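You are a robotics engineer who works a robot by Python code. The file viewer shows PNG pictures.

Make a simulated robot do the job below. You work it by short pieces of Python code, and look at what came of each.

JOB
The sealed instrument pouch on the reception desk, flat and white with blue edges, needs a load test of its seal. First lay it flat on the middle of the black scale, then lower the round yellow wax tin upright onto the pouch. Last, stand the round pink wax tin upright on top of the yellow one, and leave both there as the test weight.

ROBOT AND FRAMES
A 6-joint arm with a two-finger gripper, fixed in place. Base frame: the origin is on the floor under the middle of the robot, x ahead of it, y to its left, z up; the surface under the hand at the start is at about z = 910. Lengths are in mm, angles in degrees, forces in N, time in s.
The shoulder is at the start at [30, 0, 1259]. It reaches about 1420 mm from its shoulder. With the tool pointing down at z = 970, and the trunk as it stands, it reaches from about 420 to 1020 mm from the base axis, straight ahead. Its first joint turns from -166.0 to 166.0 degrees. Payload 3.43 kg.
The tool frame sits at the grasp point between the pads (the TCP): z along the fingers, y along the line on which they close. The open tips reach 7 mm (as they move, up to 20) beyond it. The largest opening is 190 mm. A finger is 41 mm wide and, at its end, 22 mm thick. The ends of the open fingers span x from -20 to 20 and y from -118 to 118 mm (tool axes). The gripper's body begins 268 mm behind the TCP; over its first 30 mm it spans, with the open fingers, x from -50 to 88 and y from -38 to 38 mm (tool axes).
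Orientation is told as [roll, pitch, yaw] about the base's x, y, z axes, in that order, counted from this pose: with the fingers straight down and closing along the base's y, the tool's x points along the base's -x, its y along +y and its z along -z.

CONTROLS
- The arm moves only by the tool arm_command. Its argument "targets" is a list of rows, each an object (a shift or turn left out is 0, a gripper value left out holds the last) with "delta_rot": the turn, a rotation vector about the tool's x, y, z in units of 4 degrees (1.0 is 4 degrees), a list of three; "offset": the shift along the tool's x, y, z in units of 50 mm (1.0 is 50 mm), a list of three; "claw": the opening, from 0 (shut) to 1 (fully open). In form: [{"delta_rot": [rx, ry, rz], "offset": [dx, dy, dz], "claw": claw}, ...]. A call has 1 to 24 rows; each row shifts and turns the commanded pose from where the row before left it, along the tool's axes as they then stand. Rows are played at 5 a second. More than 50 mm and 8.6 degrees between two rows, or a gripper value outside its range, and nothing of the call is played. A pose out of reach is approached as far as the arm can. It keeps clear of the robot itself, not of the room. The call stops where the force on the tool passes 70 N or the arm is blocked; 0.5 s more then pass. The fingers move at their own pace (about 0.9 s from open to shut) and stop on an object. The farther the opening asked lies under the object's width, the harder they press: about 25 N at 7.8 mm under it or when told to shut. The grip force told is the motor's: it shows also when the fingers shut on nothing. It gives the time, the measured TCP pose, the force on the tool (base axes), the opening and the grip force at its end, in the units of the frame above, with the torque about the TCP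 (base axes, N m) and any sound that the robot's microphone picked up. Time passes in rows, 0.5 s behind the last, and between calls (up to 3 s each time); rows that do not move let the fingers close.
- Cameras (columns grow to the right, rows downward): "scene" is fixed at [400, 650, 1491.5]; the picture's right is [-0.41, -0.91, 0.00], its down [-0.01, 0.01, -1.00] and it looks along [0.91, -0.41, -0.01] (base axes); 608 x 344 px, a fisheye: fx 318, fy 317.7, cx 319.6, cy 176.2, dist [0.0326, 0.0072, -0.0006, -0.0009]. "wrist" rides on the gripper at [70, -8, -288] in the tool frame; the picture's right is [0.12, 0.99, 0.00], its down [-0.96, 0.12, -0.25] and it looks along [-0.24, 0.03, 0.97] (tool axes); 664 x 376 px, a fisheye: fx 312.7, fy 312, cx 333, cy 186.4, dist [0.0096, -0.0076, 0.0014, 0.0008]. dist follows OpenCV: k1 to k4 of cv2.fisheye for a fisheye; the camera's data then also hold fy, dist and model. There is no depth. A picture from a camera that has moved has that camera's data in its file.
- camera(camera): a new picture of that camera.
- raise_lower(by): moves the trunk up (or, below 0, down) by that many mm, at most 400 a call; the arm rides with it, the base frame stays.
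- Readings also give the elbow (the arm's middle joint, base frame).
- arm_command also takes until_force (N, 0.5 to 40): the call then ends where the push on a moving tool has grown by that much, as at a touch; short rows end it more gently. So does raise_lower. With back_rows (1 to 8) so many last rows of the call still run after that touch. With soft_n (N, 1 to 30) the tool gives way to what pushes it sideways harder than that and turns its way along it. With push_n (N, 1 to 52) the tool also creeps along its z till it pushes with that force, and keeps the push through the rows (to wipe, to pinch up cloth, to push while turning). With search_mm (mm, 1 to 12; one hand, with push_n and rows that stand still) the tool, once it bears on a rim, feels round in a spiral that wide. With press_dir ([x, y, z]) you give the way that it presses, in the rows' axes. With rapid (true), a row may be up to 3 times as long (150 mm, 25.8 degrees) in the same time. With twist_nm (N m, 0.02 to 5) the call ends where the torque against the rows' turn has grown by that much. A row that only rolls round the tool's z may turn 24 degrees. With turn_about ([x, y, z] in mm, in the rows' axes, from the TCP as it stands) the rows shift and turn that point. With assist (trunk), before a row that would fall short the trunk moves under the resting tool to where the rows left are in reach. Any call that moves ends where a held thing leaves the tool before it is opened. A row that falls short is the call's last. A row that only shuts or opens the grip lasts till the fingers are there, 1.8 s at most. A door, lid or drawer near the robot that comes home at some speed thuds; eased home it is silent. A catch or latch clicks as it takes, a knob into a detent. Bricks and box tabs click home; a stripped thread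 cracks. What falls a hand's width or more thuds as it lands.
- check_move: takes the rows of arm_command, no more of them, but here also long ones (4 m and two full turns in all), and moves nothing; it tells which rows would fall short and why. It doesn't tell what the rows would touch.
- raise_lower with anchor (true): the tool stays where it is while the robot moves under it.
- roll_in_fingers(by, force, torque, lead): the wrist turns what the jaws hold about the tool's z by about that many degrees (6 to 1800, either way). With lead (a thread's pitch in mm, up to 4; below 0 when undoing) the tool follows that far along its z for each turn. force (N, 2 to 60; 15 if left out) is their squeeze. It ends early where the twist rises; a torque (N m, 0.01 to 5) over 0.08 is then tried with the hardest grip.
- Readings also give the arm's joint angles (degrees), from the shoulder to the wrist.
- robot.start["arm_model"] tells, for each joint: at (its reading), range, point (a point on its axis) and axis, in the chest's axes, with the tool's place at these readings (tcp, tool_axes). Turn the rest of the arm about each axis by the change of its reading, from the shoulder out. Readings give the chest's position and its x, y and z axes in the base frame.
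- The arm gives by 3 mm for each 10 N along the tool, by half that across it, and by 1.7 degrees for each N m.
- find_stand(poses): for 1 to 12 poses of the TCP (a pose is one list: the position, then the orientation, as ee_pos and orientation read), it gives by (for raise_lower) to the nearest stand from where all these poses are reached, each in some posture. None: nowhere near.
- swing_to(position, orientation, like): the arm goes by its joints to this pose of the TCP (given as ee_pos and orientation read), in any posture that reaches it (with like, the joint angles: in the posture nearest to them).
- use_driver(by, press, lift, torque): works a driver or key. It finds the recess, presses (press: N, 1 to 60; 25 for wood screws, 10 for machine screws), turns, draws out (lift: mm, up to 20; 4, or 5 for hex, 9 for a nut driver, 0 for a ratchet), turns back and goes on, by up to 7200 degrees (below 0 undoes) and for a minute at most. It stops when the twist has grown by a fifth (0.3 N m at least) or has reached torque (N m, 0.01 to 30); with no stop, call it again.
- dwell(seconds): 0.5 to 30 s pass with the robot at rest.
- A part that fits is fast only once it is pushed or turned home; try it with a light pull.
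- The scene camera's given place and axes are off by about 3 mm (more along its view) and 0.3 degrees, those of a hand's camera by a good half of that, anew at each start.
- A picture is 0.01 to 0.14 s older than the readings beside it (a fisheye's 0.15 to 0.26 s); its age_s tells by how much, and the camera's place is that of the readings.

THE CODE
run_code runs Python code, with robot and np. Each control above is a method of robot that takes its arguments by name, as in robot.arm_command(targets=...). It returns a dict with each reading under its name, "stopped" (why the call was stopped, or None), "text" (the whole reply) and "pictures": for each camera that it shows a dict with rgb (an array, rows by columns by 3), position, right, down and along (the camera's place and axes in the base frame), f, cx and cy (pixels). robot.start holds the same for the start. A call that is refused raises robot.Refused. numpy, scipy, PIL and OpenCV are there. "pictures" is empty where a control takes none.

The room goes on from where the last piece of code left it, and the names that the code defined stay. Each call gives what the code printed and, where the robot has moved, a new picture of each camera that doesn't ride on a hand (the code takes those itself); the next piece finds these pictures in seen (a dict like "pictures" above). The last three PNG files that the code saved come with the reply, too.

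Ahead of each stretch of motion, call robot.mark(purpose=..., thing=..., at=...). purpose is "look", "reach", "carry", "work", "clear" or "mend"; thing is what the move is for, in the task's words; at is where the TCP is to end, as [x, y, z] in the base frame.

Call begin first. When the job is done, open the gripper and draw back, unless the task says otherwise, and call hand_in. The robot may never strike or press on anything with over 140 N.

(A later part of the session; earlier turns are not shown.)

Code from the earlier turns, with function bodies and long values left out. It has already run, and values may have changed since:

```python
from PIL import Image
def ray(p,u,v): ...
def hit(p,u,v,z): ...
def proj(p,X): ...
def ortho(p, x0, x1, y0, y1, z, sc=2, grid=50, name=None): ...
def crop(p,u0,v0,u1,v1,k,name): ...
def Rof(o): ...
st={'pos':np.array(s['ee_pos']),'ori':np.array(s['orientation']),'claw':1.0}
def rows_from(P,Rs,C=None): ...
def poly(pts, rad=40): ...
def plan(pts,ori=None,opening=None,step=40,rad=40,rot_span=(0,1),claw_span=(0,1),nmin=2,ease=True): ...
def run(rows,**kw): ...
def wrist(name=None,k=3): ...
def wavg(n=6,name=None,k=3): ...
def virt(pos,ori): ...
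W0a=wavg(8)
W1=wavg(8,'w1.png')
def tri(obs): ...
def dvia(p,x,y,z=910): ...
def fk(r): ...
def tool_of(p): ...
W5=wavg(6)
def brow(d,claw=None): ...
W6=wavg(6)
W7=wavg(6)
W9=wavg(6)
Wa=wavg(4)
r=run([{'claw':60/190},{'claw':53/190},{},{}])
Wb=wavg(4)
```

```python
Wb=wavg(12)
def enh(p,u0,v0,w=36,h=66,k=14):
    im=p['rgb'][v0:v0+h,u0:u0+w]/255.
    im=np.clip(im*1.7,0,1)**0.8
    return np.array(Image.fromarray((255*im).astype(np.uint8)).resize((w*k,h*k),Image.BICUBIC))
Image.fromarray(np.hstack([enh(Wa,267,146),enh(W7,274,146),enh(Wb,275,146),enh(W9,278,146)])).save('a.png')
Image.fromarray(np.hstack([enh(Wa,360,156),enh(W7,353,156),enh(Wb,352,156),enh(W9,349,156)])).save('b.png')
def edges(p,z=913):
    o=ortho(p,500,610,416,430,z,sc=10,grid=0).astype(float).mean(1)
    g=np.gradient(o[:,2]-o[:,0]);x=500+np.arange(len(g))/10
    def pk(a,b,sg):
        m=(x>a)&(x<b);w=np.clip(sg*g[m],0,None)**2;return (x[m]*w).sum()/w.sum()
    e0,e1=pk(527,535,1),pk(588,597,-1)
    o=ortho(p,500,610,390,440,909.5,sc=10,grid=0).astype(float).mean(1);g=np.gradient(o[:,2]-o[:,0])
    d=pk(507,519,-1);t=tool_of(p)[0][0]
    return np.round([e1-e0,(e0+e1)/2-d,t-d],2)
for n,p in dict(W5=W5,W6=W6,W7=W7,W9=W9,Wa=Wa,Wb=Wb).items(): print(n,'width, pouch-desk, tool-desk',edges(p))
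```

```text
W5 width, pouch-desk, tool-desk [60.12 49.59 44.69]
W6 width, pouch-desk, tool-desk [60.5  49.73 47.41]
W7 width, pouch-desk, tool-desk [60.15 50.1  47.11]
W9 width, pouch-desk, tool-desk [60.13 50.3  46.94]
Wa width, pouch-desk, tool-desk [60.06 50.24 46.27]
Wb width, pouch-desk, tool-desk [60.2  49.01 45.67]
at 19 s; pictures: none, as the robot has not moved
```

View /workdir/runs/start0/a.png

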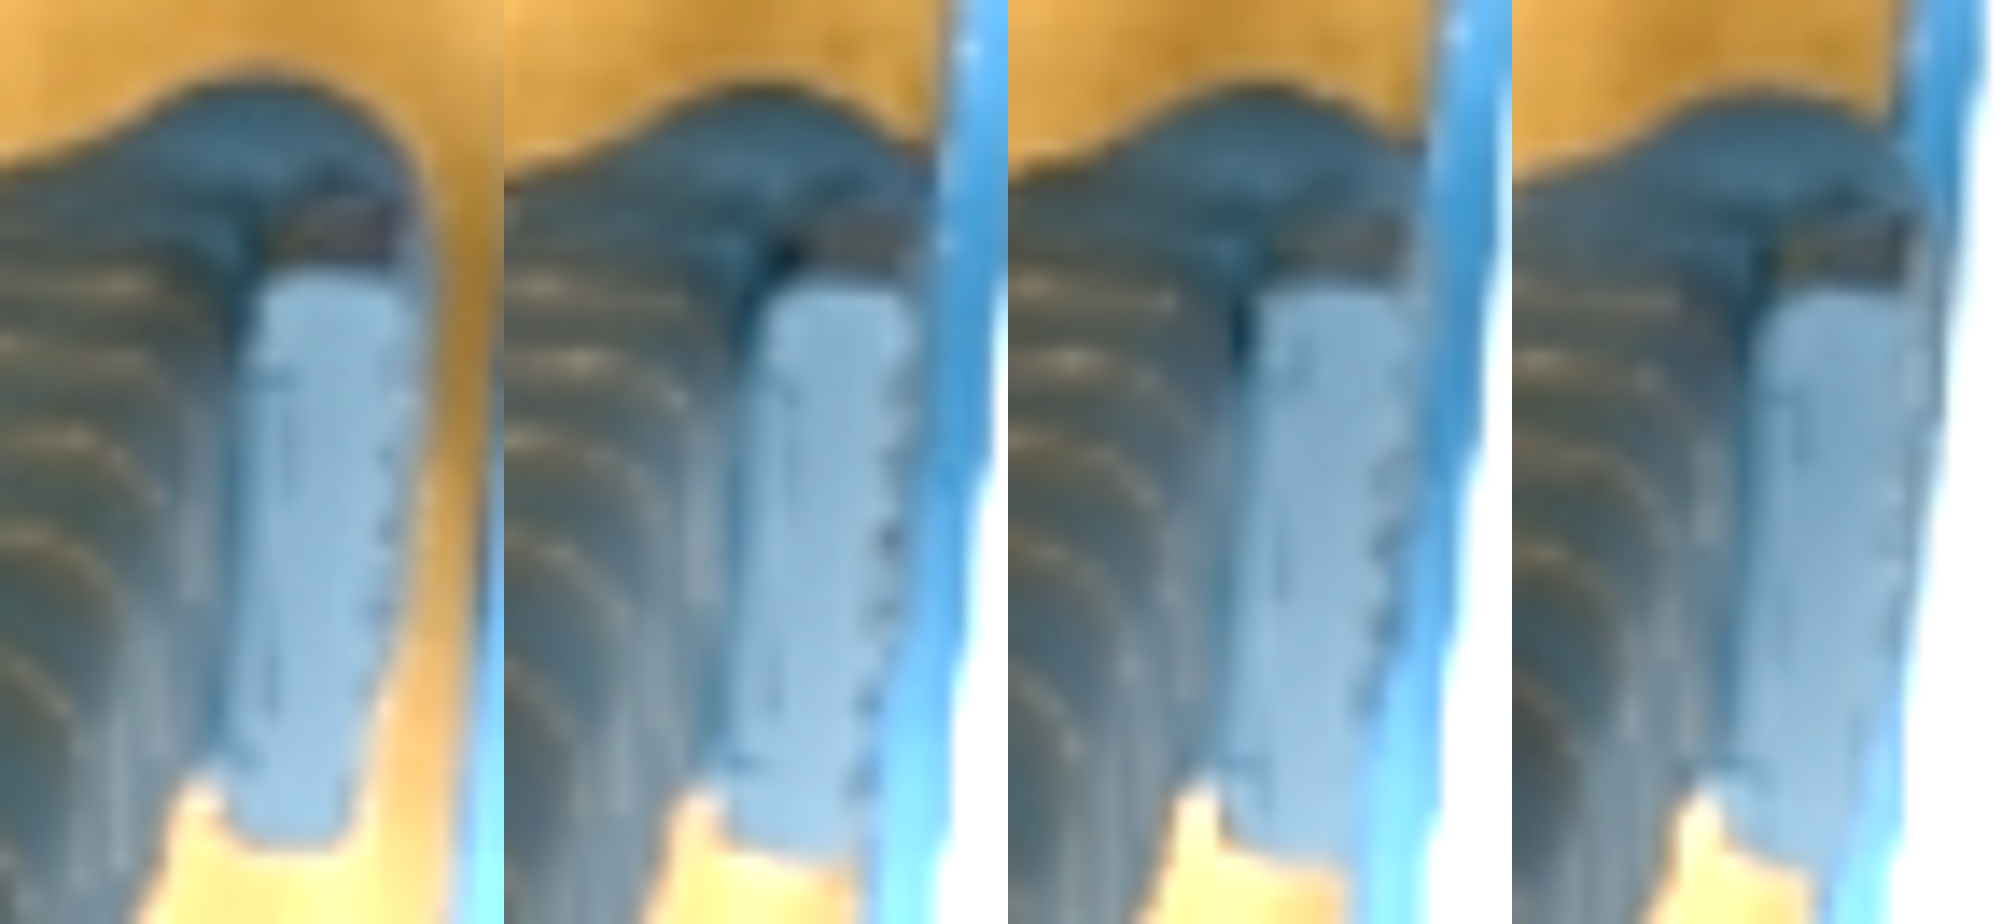

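View /workdir/runs/start0/b.png

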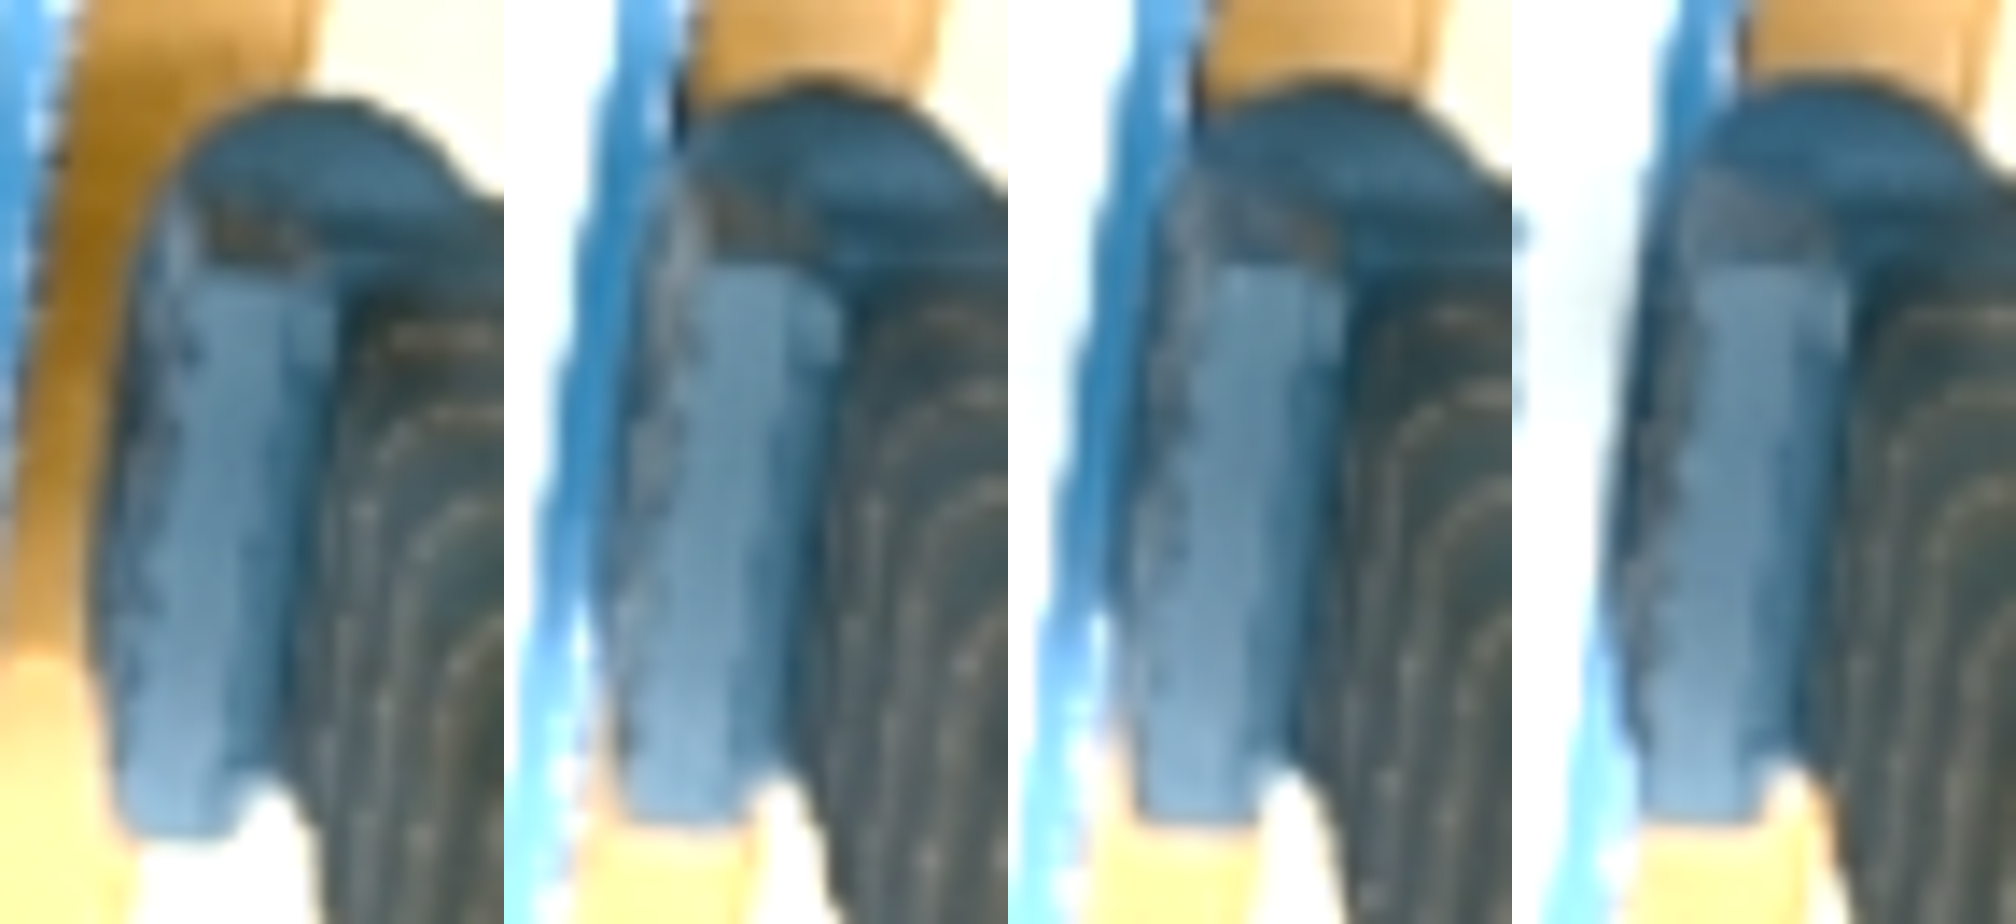

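```python
r=run([{'claw':49.95/190},{},{}]);print(fk(r))
Wc=wavg(4);print(edges(Wc))
a=ortho(Wc,500,620,400,560,913,sc=6,grid=10,name='a1.png')
```

```text
clock: 20.0
ee_pos: [557.4, 478.0, 930.9]
orientation: [0.2, -0.1, 93.2]
ft_force: [0.0, 0.8, 10.2]
mean force: [-1.01, 0.71, 8.55]
ft_torque: [-0.06, 0.04, 0.0]
opening: 49.8
finger_force: 1.9
joint angles: [-42.1, 41.2, 0.0, 100.5, 0.3, 38.3, -51.3]
elbow: [333.9, 274.9, 1655.4]
joints allow a turn about the tool's z of: [220.0, -120.0]
trunk travel left (down, up): [-236.0, 204.0]
chest position: [0.5, -0.5, 1258.5]
chest axes: [[1.0, 0.0, -0.0003], [0.0, 1.0, 0.0001], [0.0003, -0.0001, 1.0]]
(array([556.4, 477.3, 935. ]), array([ 9.000e-02, -1.500e-01,  9.316e+01]))
[60.35 49.19 45.85]
at 20 s; pictures: scene, a1.png
```

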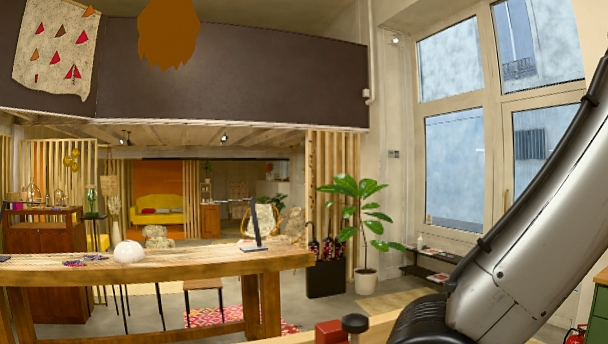

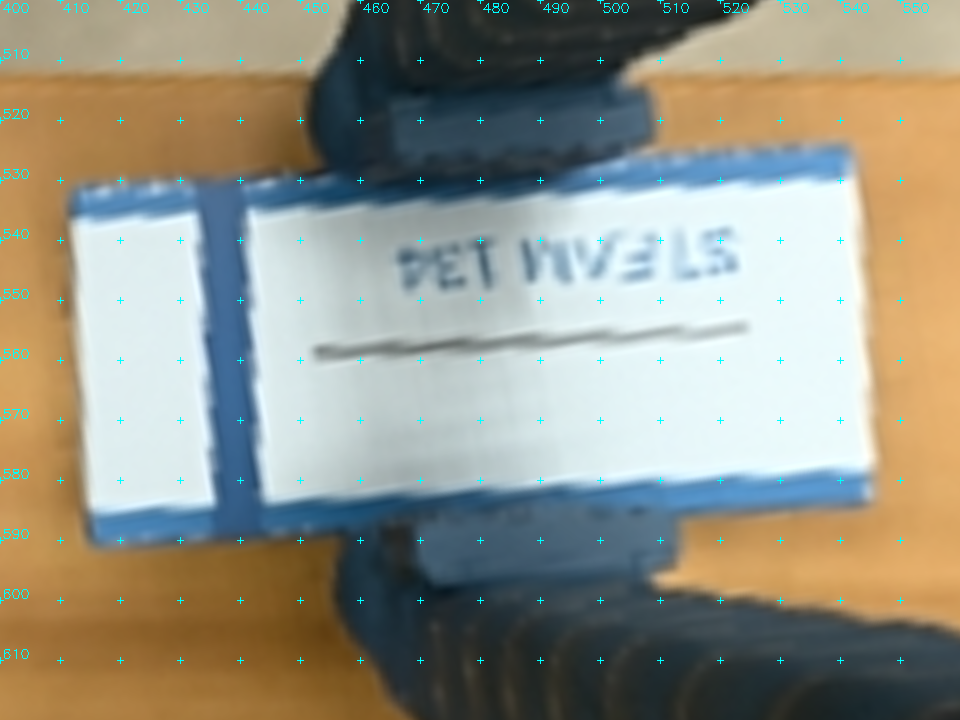

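```python
robot.mark(purpose='work',thing='sealed instrument pouch',at=[536,478,929])
st['ori']=np.array([0,0,93.15])
p0=st['pos'].copy()
rows=[brow([0,0,0.4],53.05)]+plan([p0+[-12,0,0]],[0,0,53],nmin=8)
r=run(rows)
Wd=wavg(4);print([a.round(2) for a in tool_of(Wd)])
a=ortho(Wd,460,640,390,570,913,sc=6,grid=10,name='a2.png')
```

```text
clock: 22.3
ee_pos: [547.1, 479.3, 932.4]
orientation: [0.1, -0.2, 53.2]
ft_force: [-1.3, 0.3, 10.3]
ft_torque: [0.04, 0.04, 0.25]
opening: 53.9
finger_force: 2.6
joint angles: [-42.8, 40.6, 0.0, 101.7, 0.3, 37.6, -10.8]
elbow: [328.1, 275.9, 1662.3]
joints allow a turn about the tool's z of: [180.0, -160.0]
trunk travel left (down, up): [-236.0, 204.0]
chest position: [0.5, -0.4, 1258.5]
chest axes: [[1.0, 0.0, -0.0003], [0.0, 1.0, 0.0], [0.0003, 0.0, 1.0]]
[array([547.47, 479.4 , 932.68]), array([ 0.25, -0.36, 53.32])]
at 22 s; pictures: scene, a2.png
```

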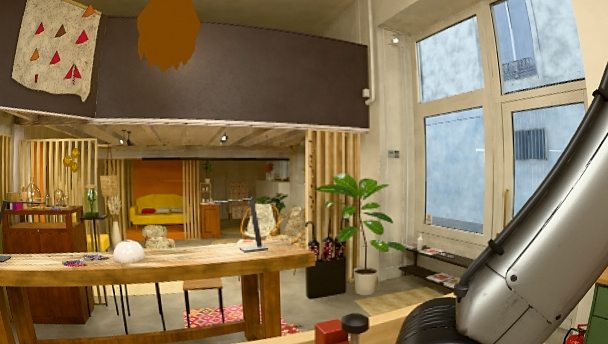

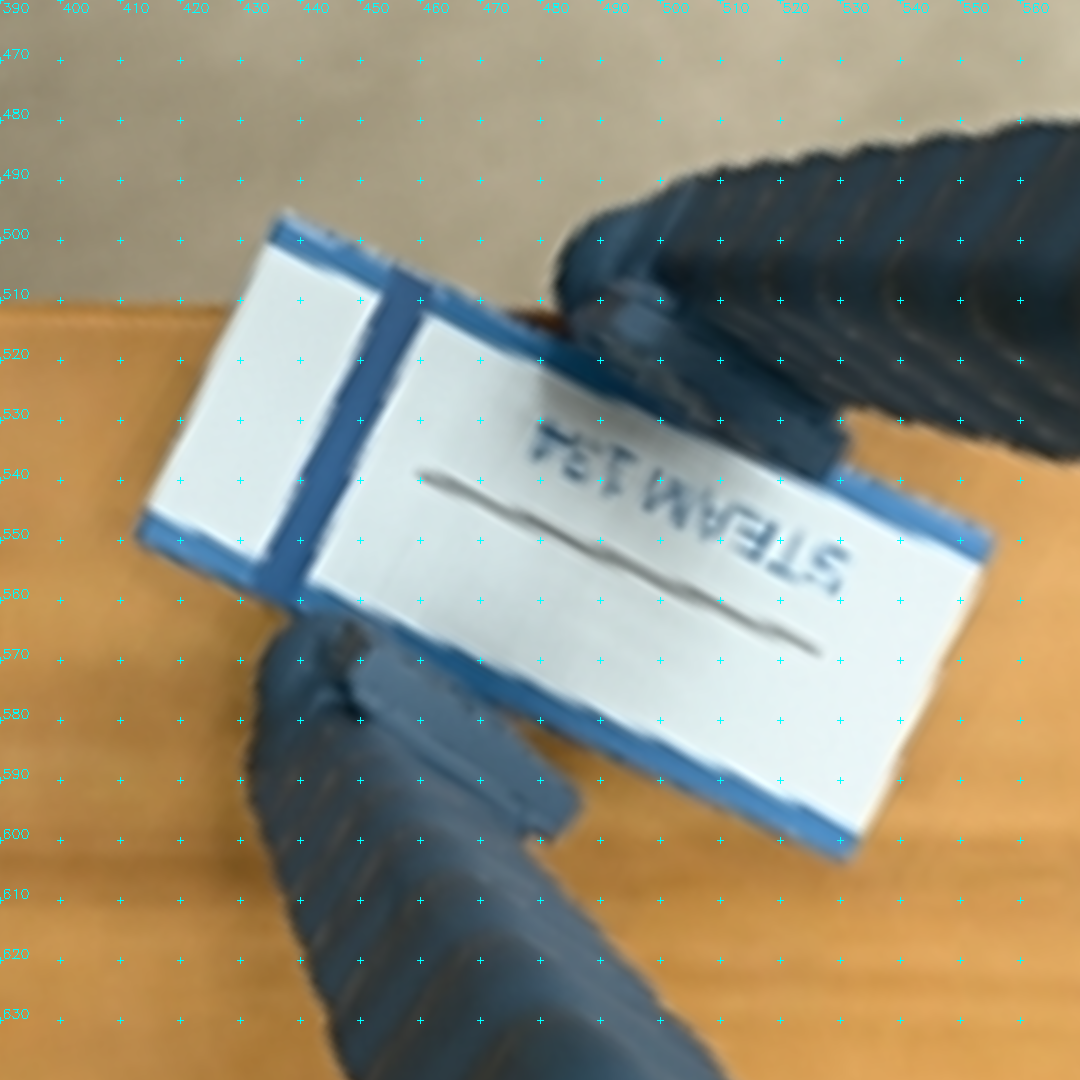

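```python
st['ori']=np.array([0,0,53.0])
p0=st['pos'].copy()
rows=[{'claw':80/190}]+plan([p0+[-4,2,0]],[0,0,8],nmin=8)
r=run(rows)
We=wavg(4);print([a.round(2) for a in tool_of(We)])
a=ortho(We,450,630,390,570,913,sc=6,grid=10,name='a3.png')
```

```text
clock: 25.6
ee_pos: [541.9, 481.6, 929.2]
orientation: [0.1, -0.1, 8.0]
ft_force: [0.2, -0.9, 4.3]
ft_torque: [-0.05, 0.04, 0.05]
opening: 80.1
finger_force: 1.3
joint angles: [-43.2, 40.7, 0.0, 102.1, 0.1, 37.2, 35.1]
elbow: [325.8, 278.8, 1660.2]
joints allow a turn about the tool's z of: [130.0, -200.0]
trunk travel left (down, up): [-236.0, 204.0]
chest position: [0.8, -0.5, 1258.5]
chest axes: [[1.0, 0.0, -0.0006], [0.0, 1.0, 0.0001], [0.0006, -0.0001, 1.0]]
[array([542.47, 479.15, 929.63]), array([ 0.12, -0.17,  7.99])]
at 26 s; pictures: scene, a3.png
```

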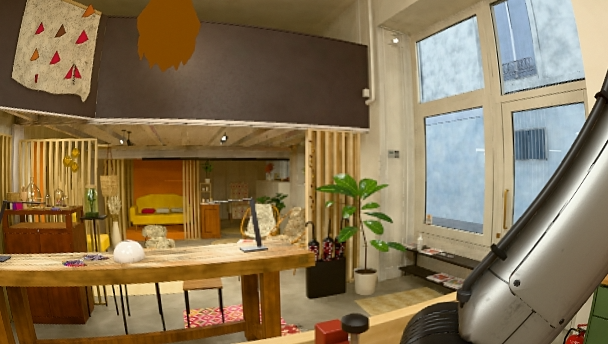

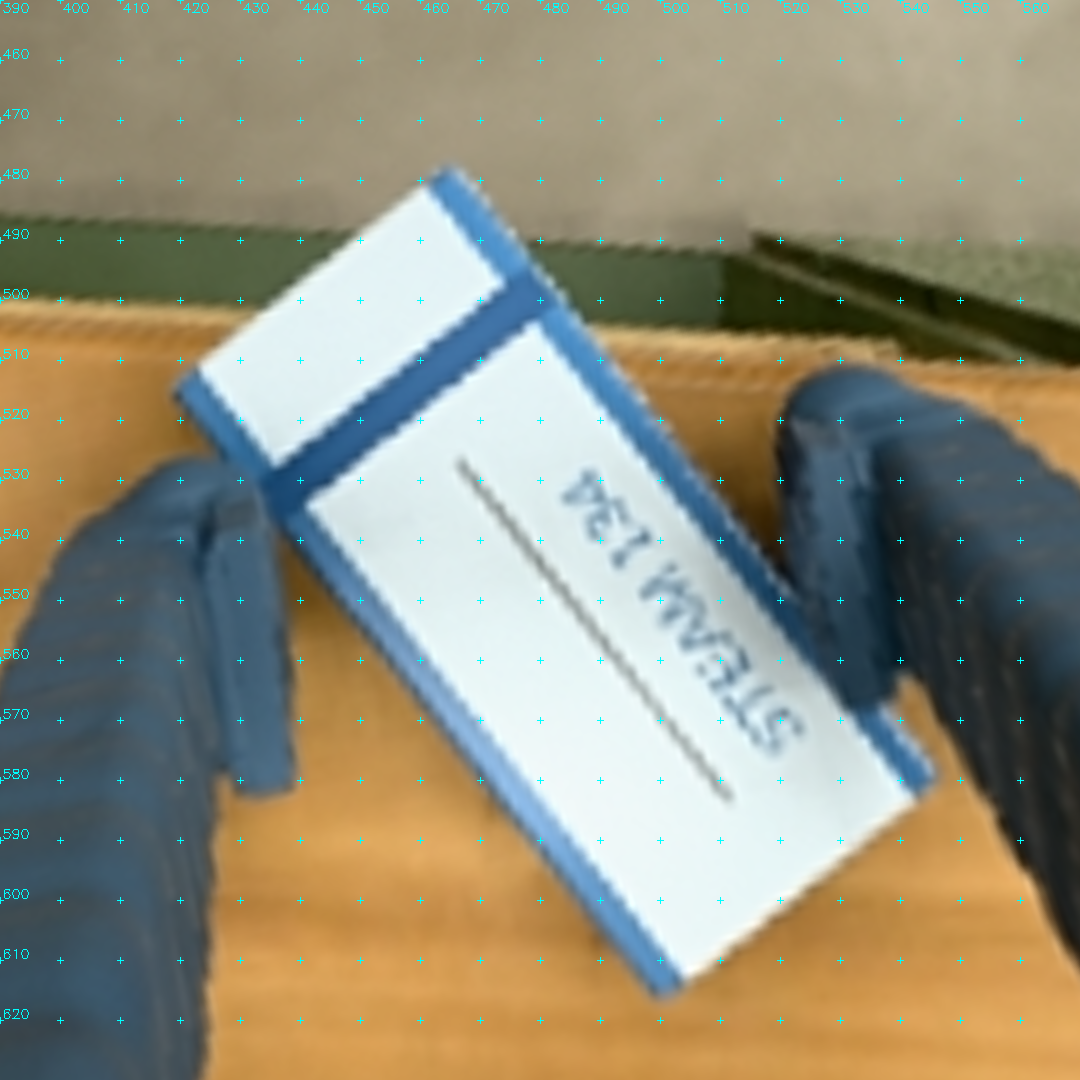

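```python
Image.fromarray(We['rgb']).resize((1992,1128),Image.LANCZOS).save('we.png')
```

```text
at 26 s; pictures: we.png
```

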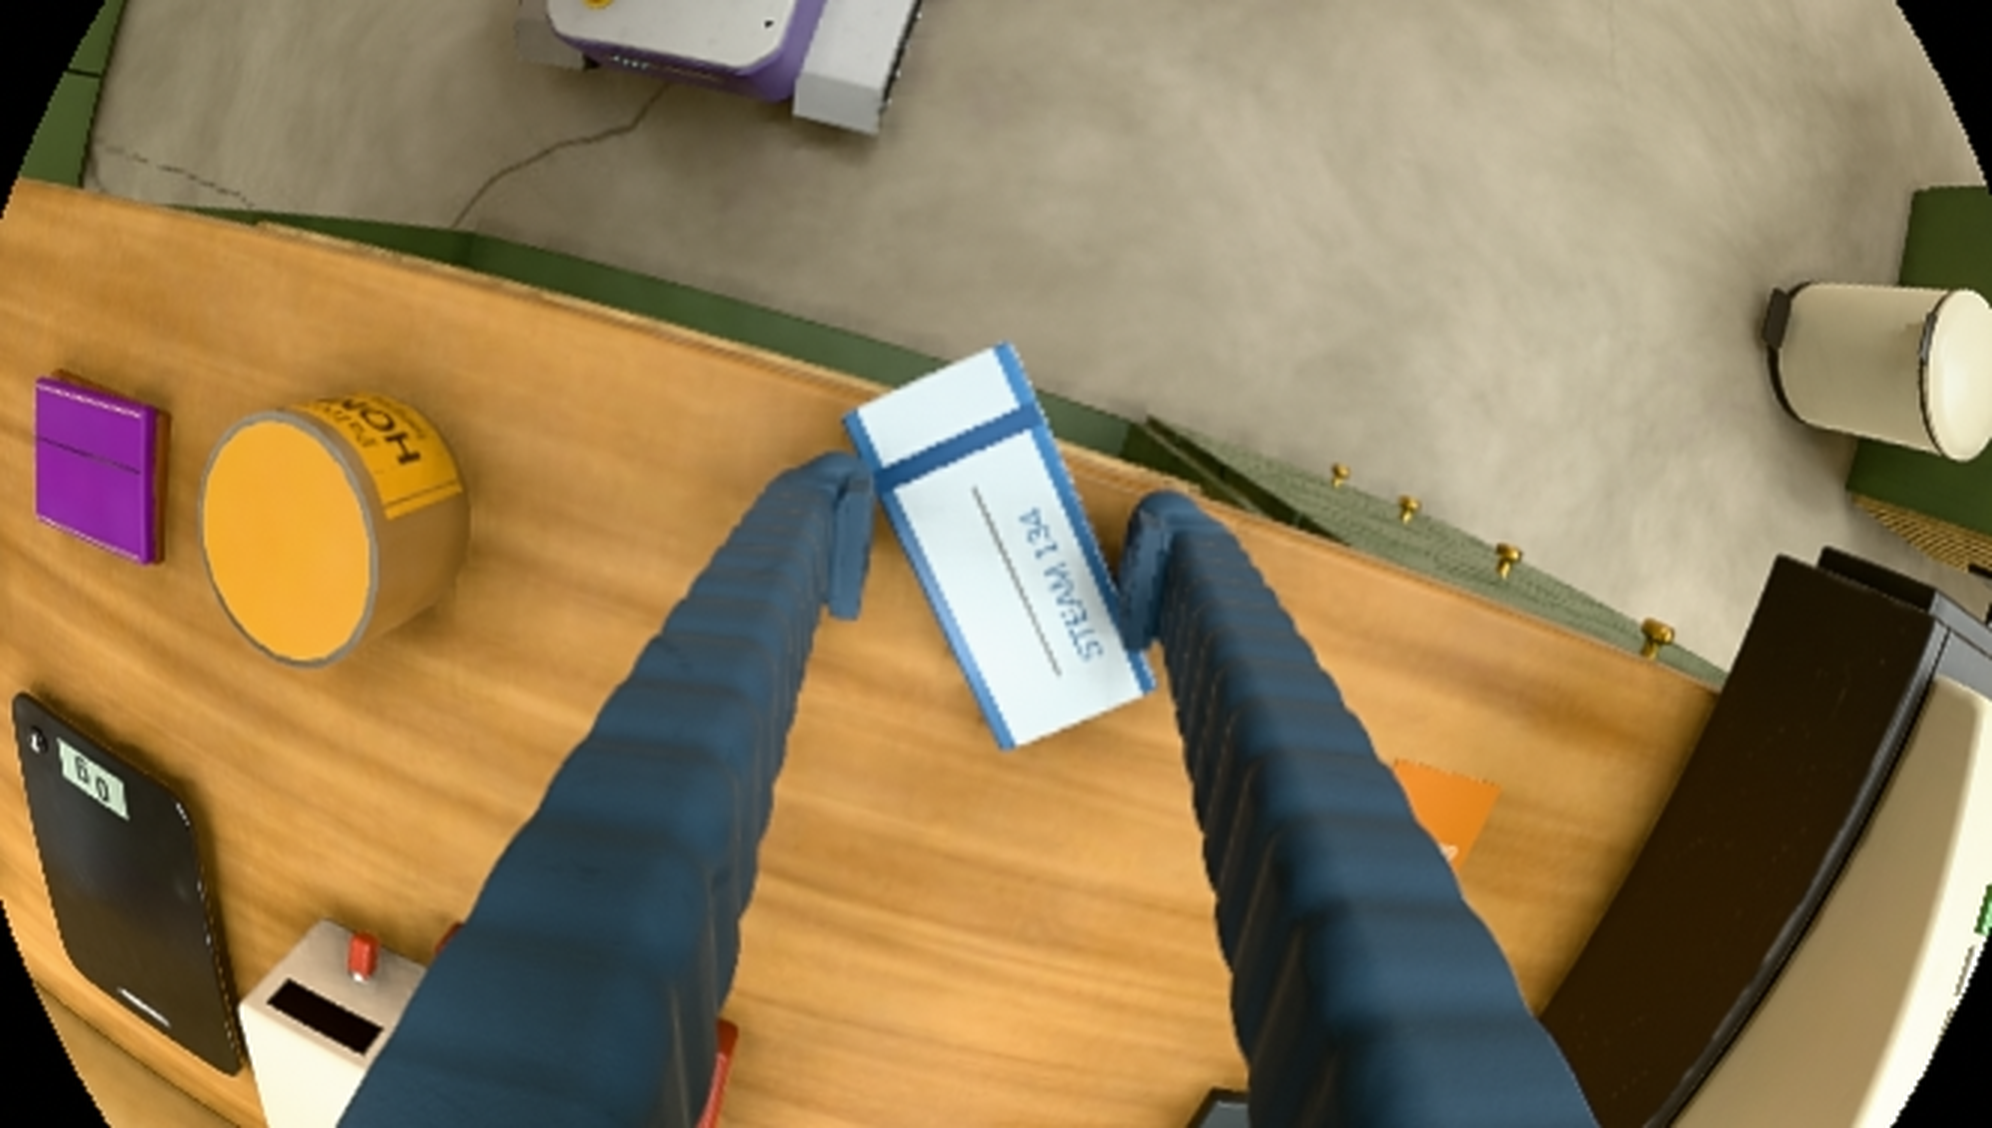

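```python
We=wavg(5);print([a.round(2) for a in tool_of(We)],We['age_s'])
a=ortho(We,450,630,390,570,913,sc=6,grid=10,name='a4.png')
a=ortho(We,450,1050,-100,700,910,sc=2,grid=50,name='a5.png')
```

```text
[array([542.47, 479.15, 929.63]), array([ 0.12, -0.17,  7.99])] 0.248
at 26 s; pictures: a4.png, a5.png
```

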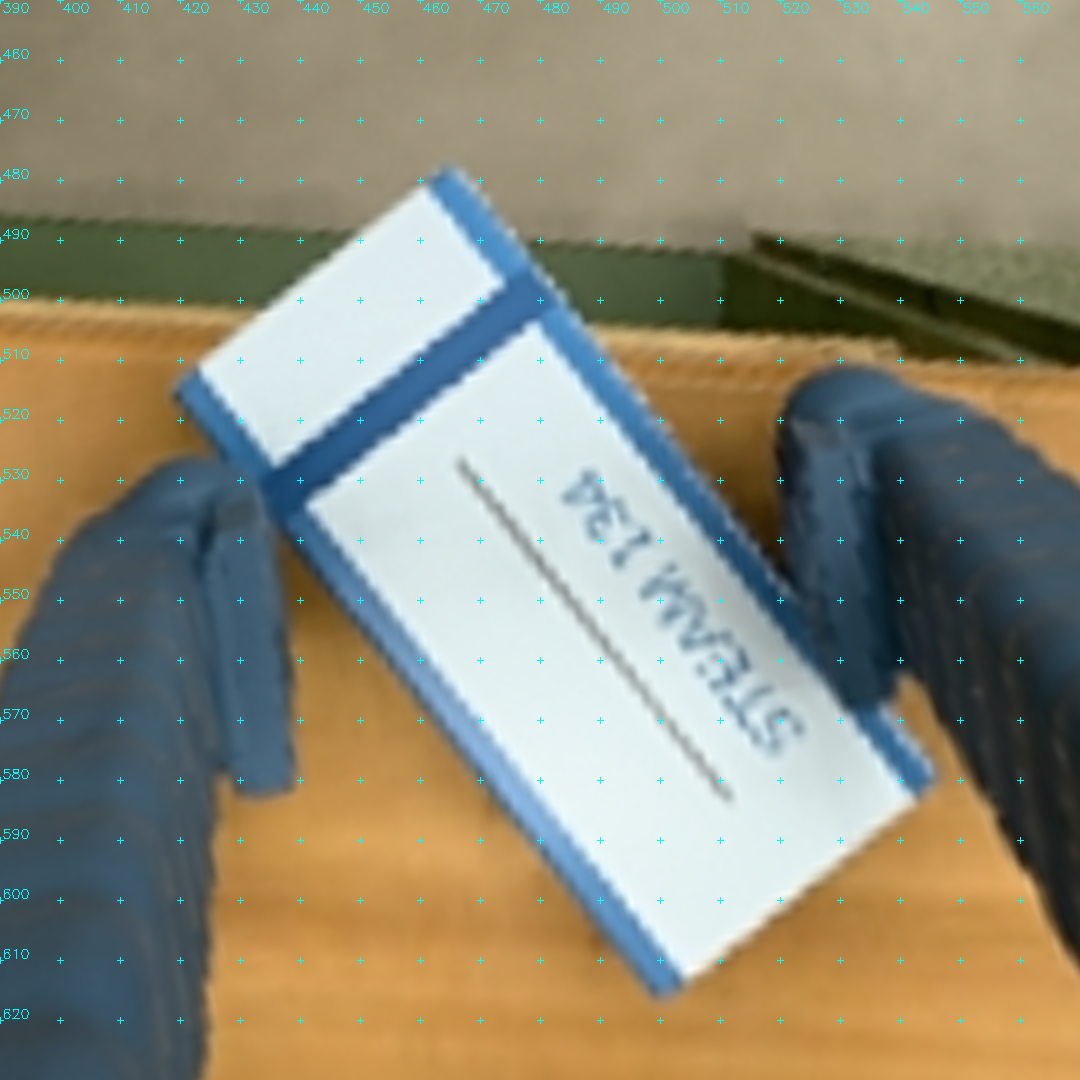

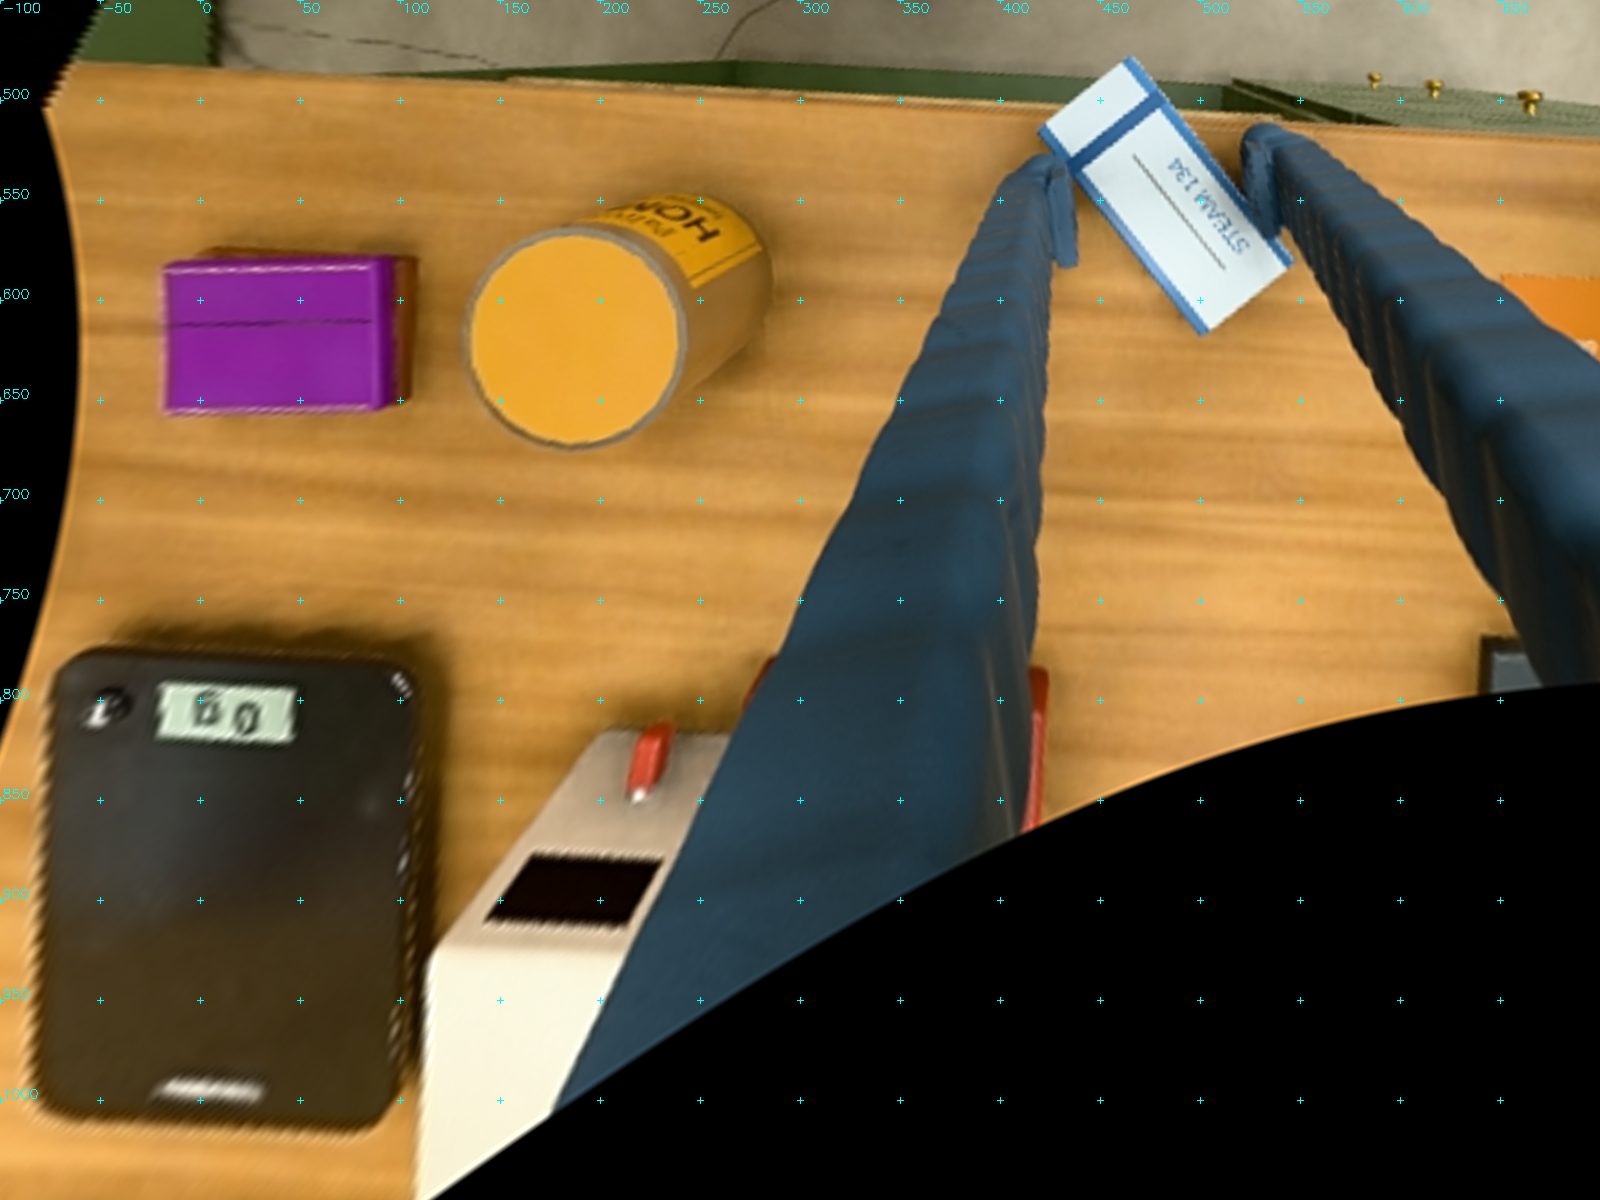

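```python
r=robot.dwell(seconds=0.5);print(r['text'],fk(r))
Wf=wavg(5);print([a.round(2) for a in tool_of(Wf)],Wf['age_s'])
a=ortho(Wf,450,1050,-100,700,910,sc=2,grid=50,name='a6.png')
ims=[ortho(p,0,500,-350,350,230,sc=1.2,grid=100) for p in (W0a,W1,W9,Wf)]
Image.fromarray(np.vstack([np.hstack(ims[:2]),np.hstack(ims[2:])])).save('a7.png')
```

```text
clock: 26.1
ee_pos: [541.9, 481.7, 929.0]
orientation: [0.1, -0.1, 7.9]
ft_force: [0.4, -0.6, 3.7]
mean force: [0.02, -0.97, 3.82]
ft_torque: [-0.11, 0.01, 0.01]
opening: 80.1
finger_force: 1.3
joint angles: [-43.2, 40.7, 0.0, 102.0, 0.1, 37.2, 35.1]
elbow: [325.8, 278.8, 1660.2]
trunk travel left (down, up): [-236.0, 204.0]
chest position: [0.8, -0.4, 1258.5]
chest axes: [[1.0, 0.0, -0.0006], [0.0, 1.0, 0.0], [0.0006, 0.0, 1.0]] (array([542.1, 481. , 933.1]), array([ 0.1 , -0.06,  8.01]))
[array([542.51, 479.21, 929.5 ]), array([ 0.08, -0.15,  7.96])] 0.224
at 26 s; pictures: scene, a6.png, a7.png
```

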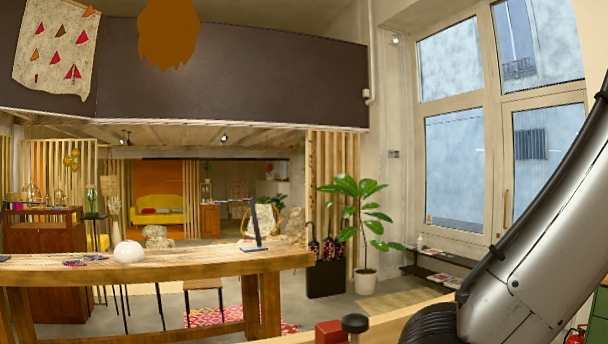

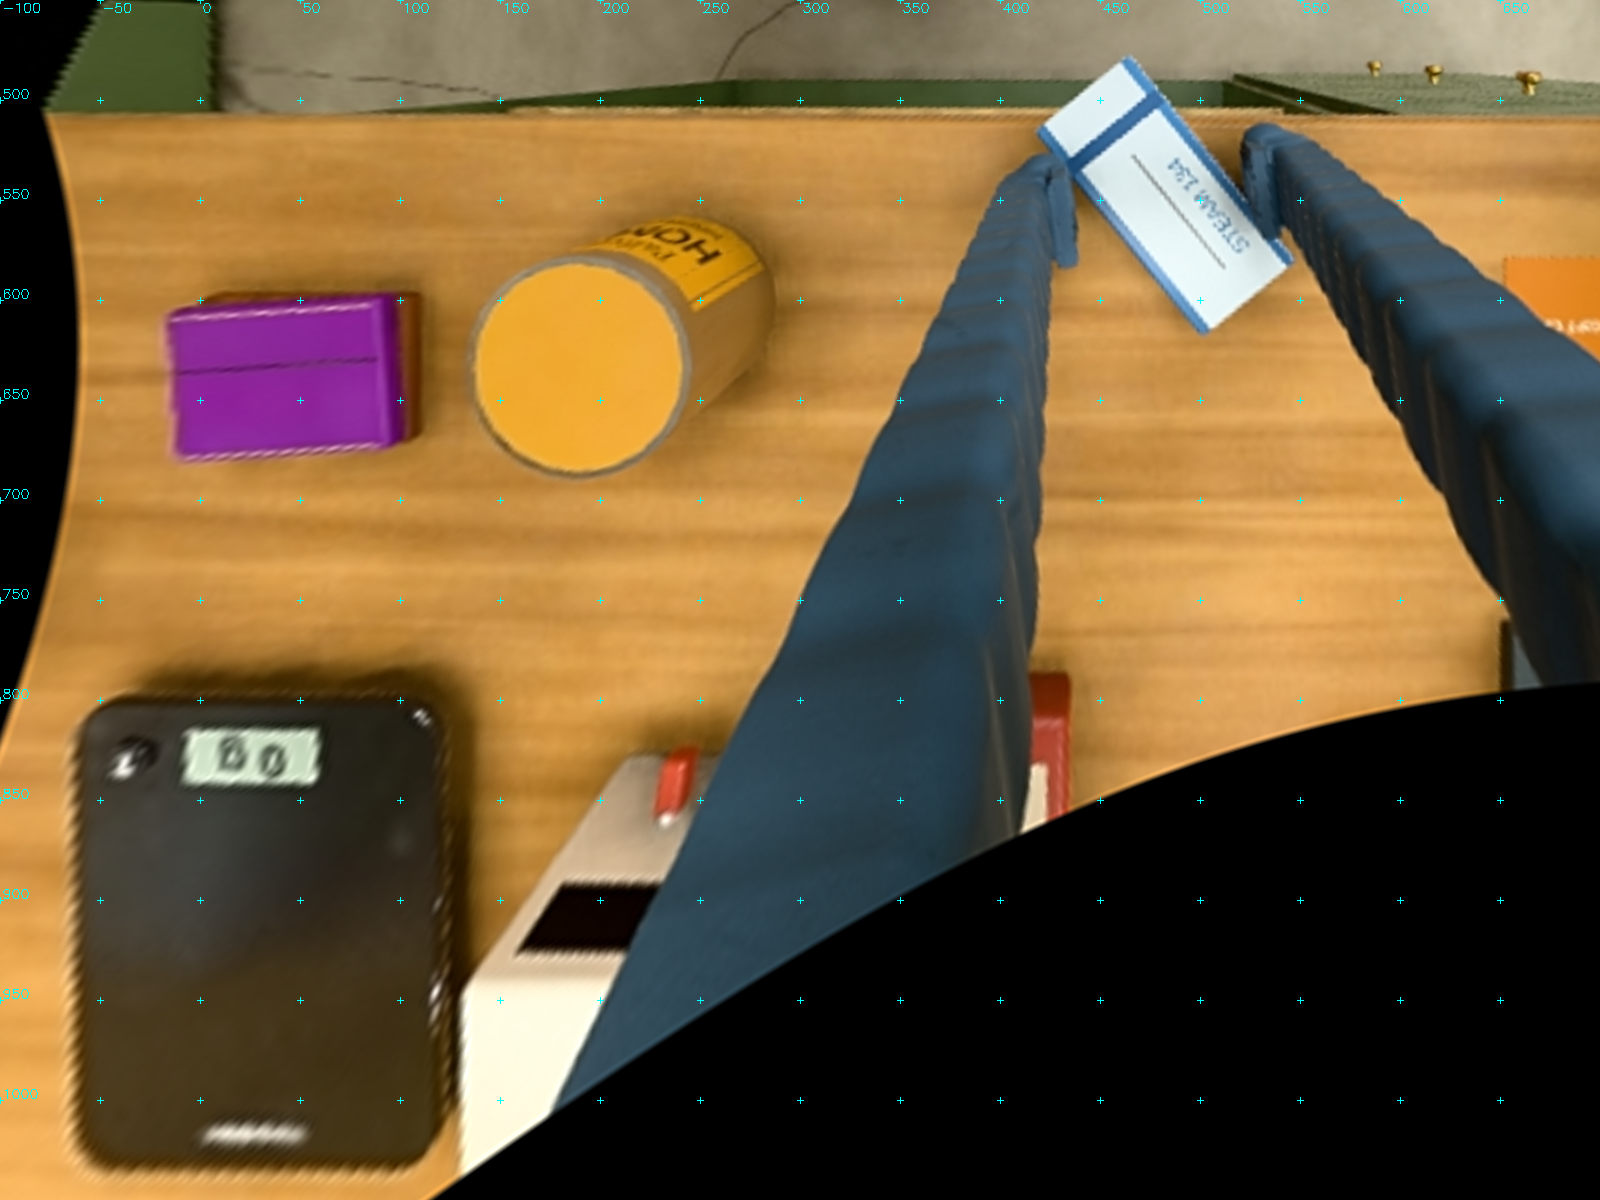

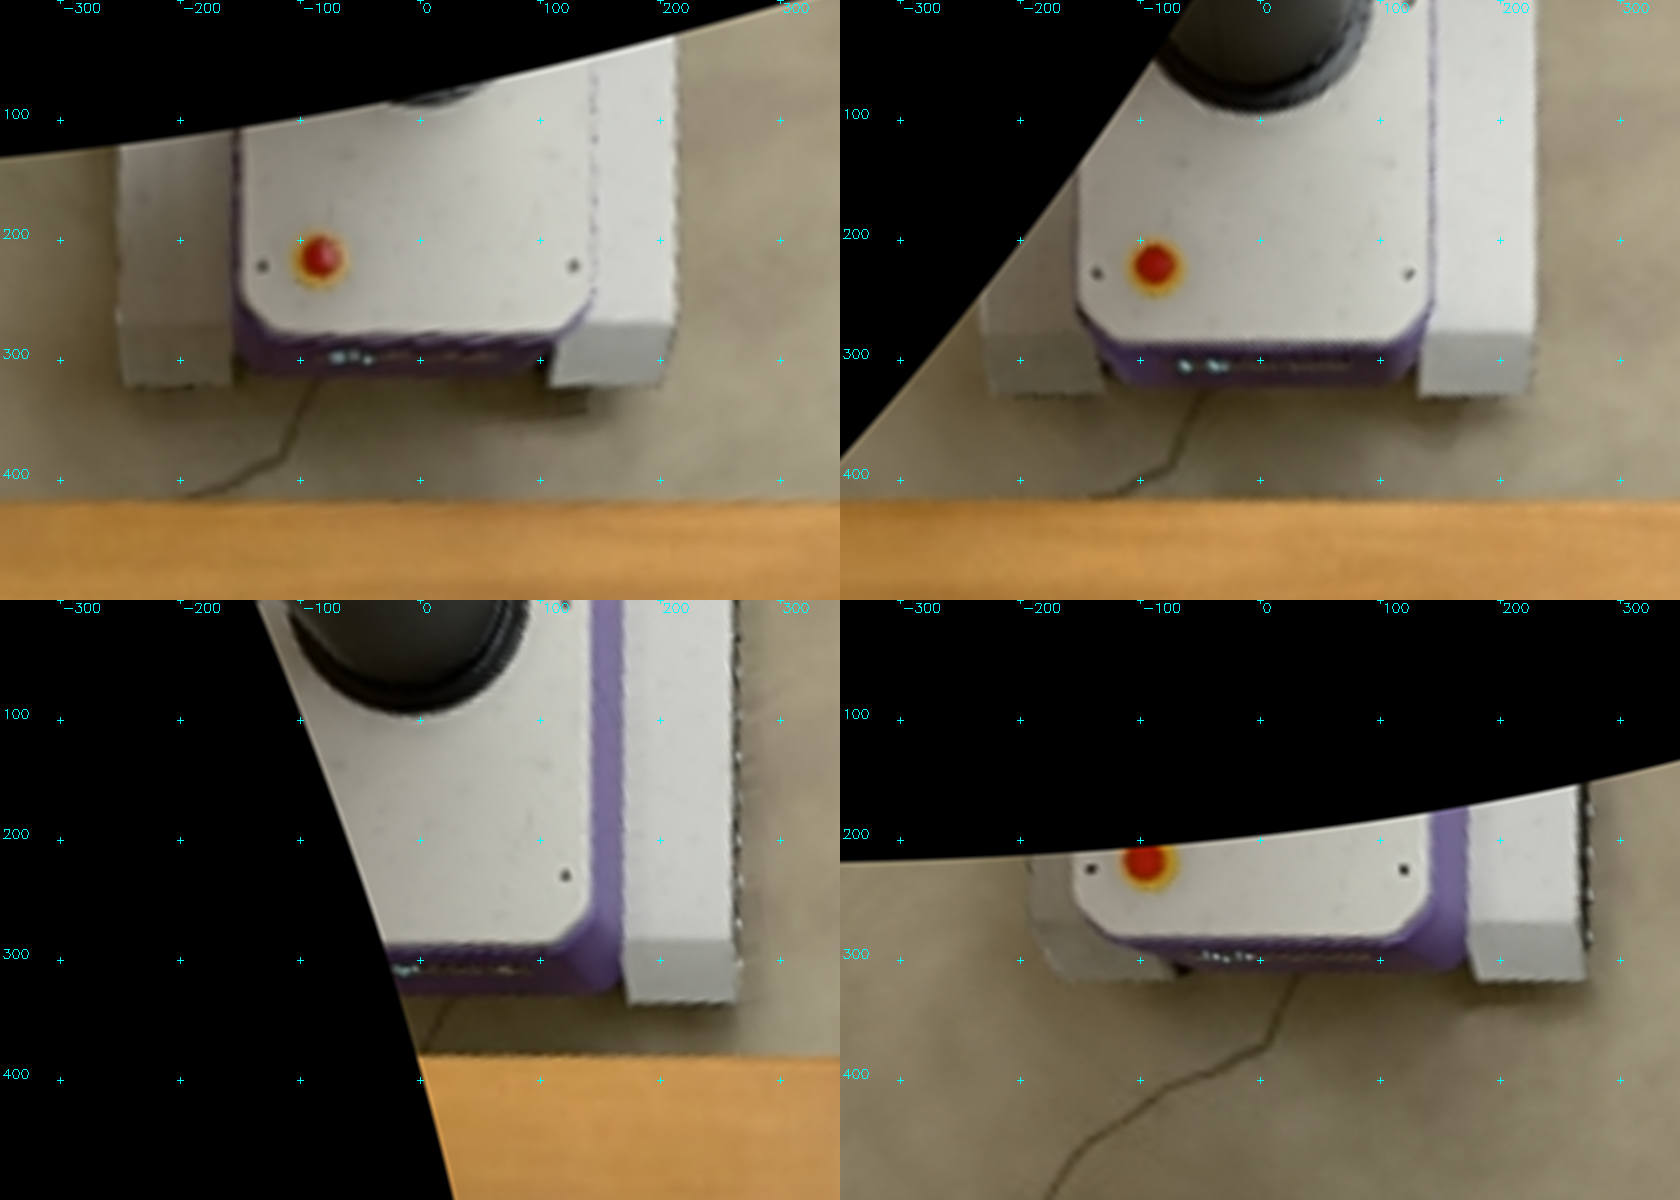

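```python
robot.mark(purpose='work',thing='sealed instrument pouch',at=[529,481,929])
st['ori']=np.array([0,0,8.0])
p0=st['pos'].copy()
r=run(plan([p0+[-13,0,0.3]],[0,0,-31],nmin=8)+[{},{}])
Wg=wavg(4);print([a.round(2) for a in tool_of(Wg)])
a=ortho(Wg,440,620,390,570,913,sc=6,grid=10,name='a8.png')
```

```text
clock: 28.1
ee_pos: [528.2, 479.7, 927.8]
orientation: [0.0, 0.0, -30.8]
ft_force: [0.1, -0.9, 0.6]
mean force: [0.08, -0.38, 1.61]
ft_torque: [0.03, -0.01, -0.05]
opening: 80.2
finger_force: 0.0
joint angles: [-43.9, 40.0, 0.0, 103.8, 0.0, 36.1, 74.8]
elbow: [320.4, 276.7, 1667.7]
joints allow a turn about the tool's z of: [90.0, -240.0]
trunk travel left (down, up): [-236.0, 204.0]
chest position: [1.1, -0.0, 1258.4]
chest axes: [[1.0, 0.0, -0.0008], [0.0, 1.0, -0.0003], [0.0008, 0.0003, 1.0]]
[array([529.56, 479.16, 927.84]), array([  0.09,  -0.11, -30.7 ])]
at 28 s; pictures: scene, a8.png
```

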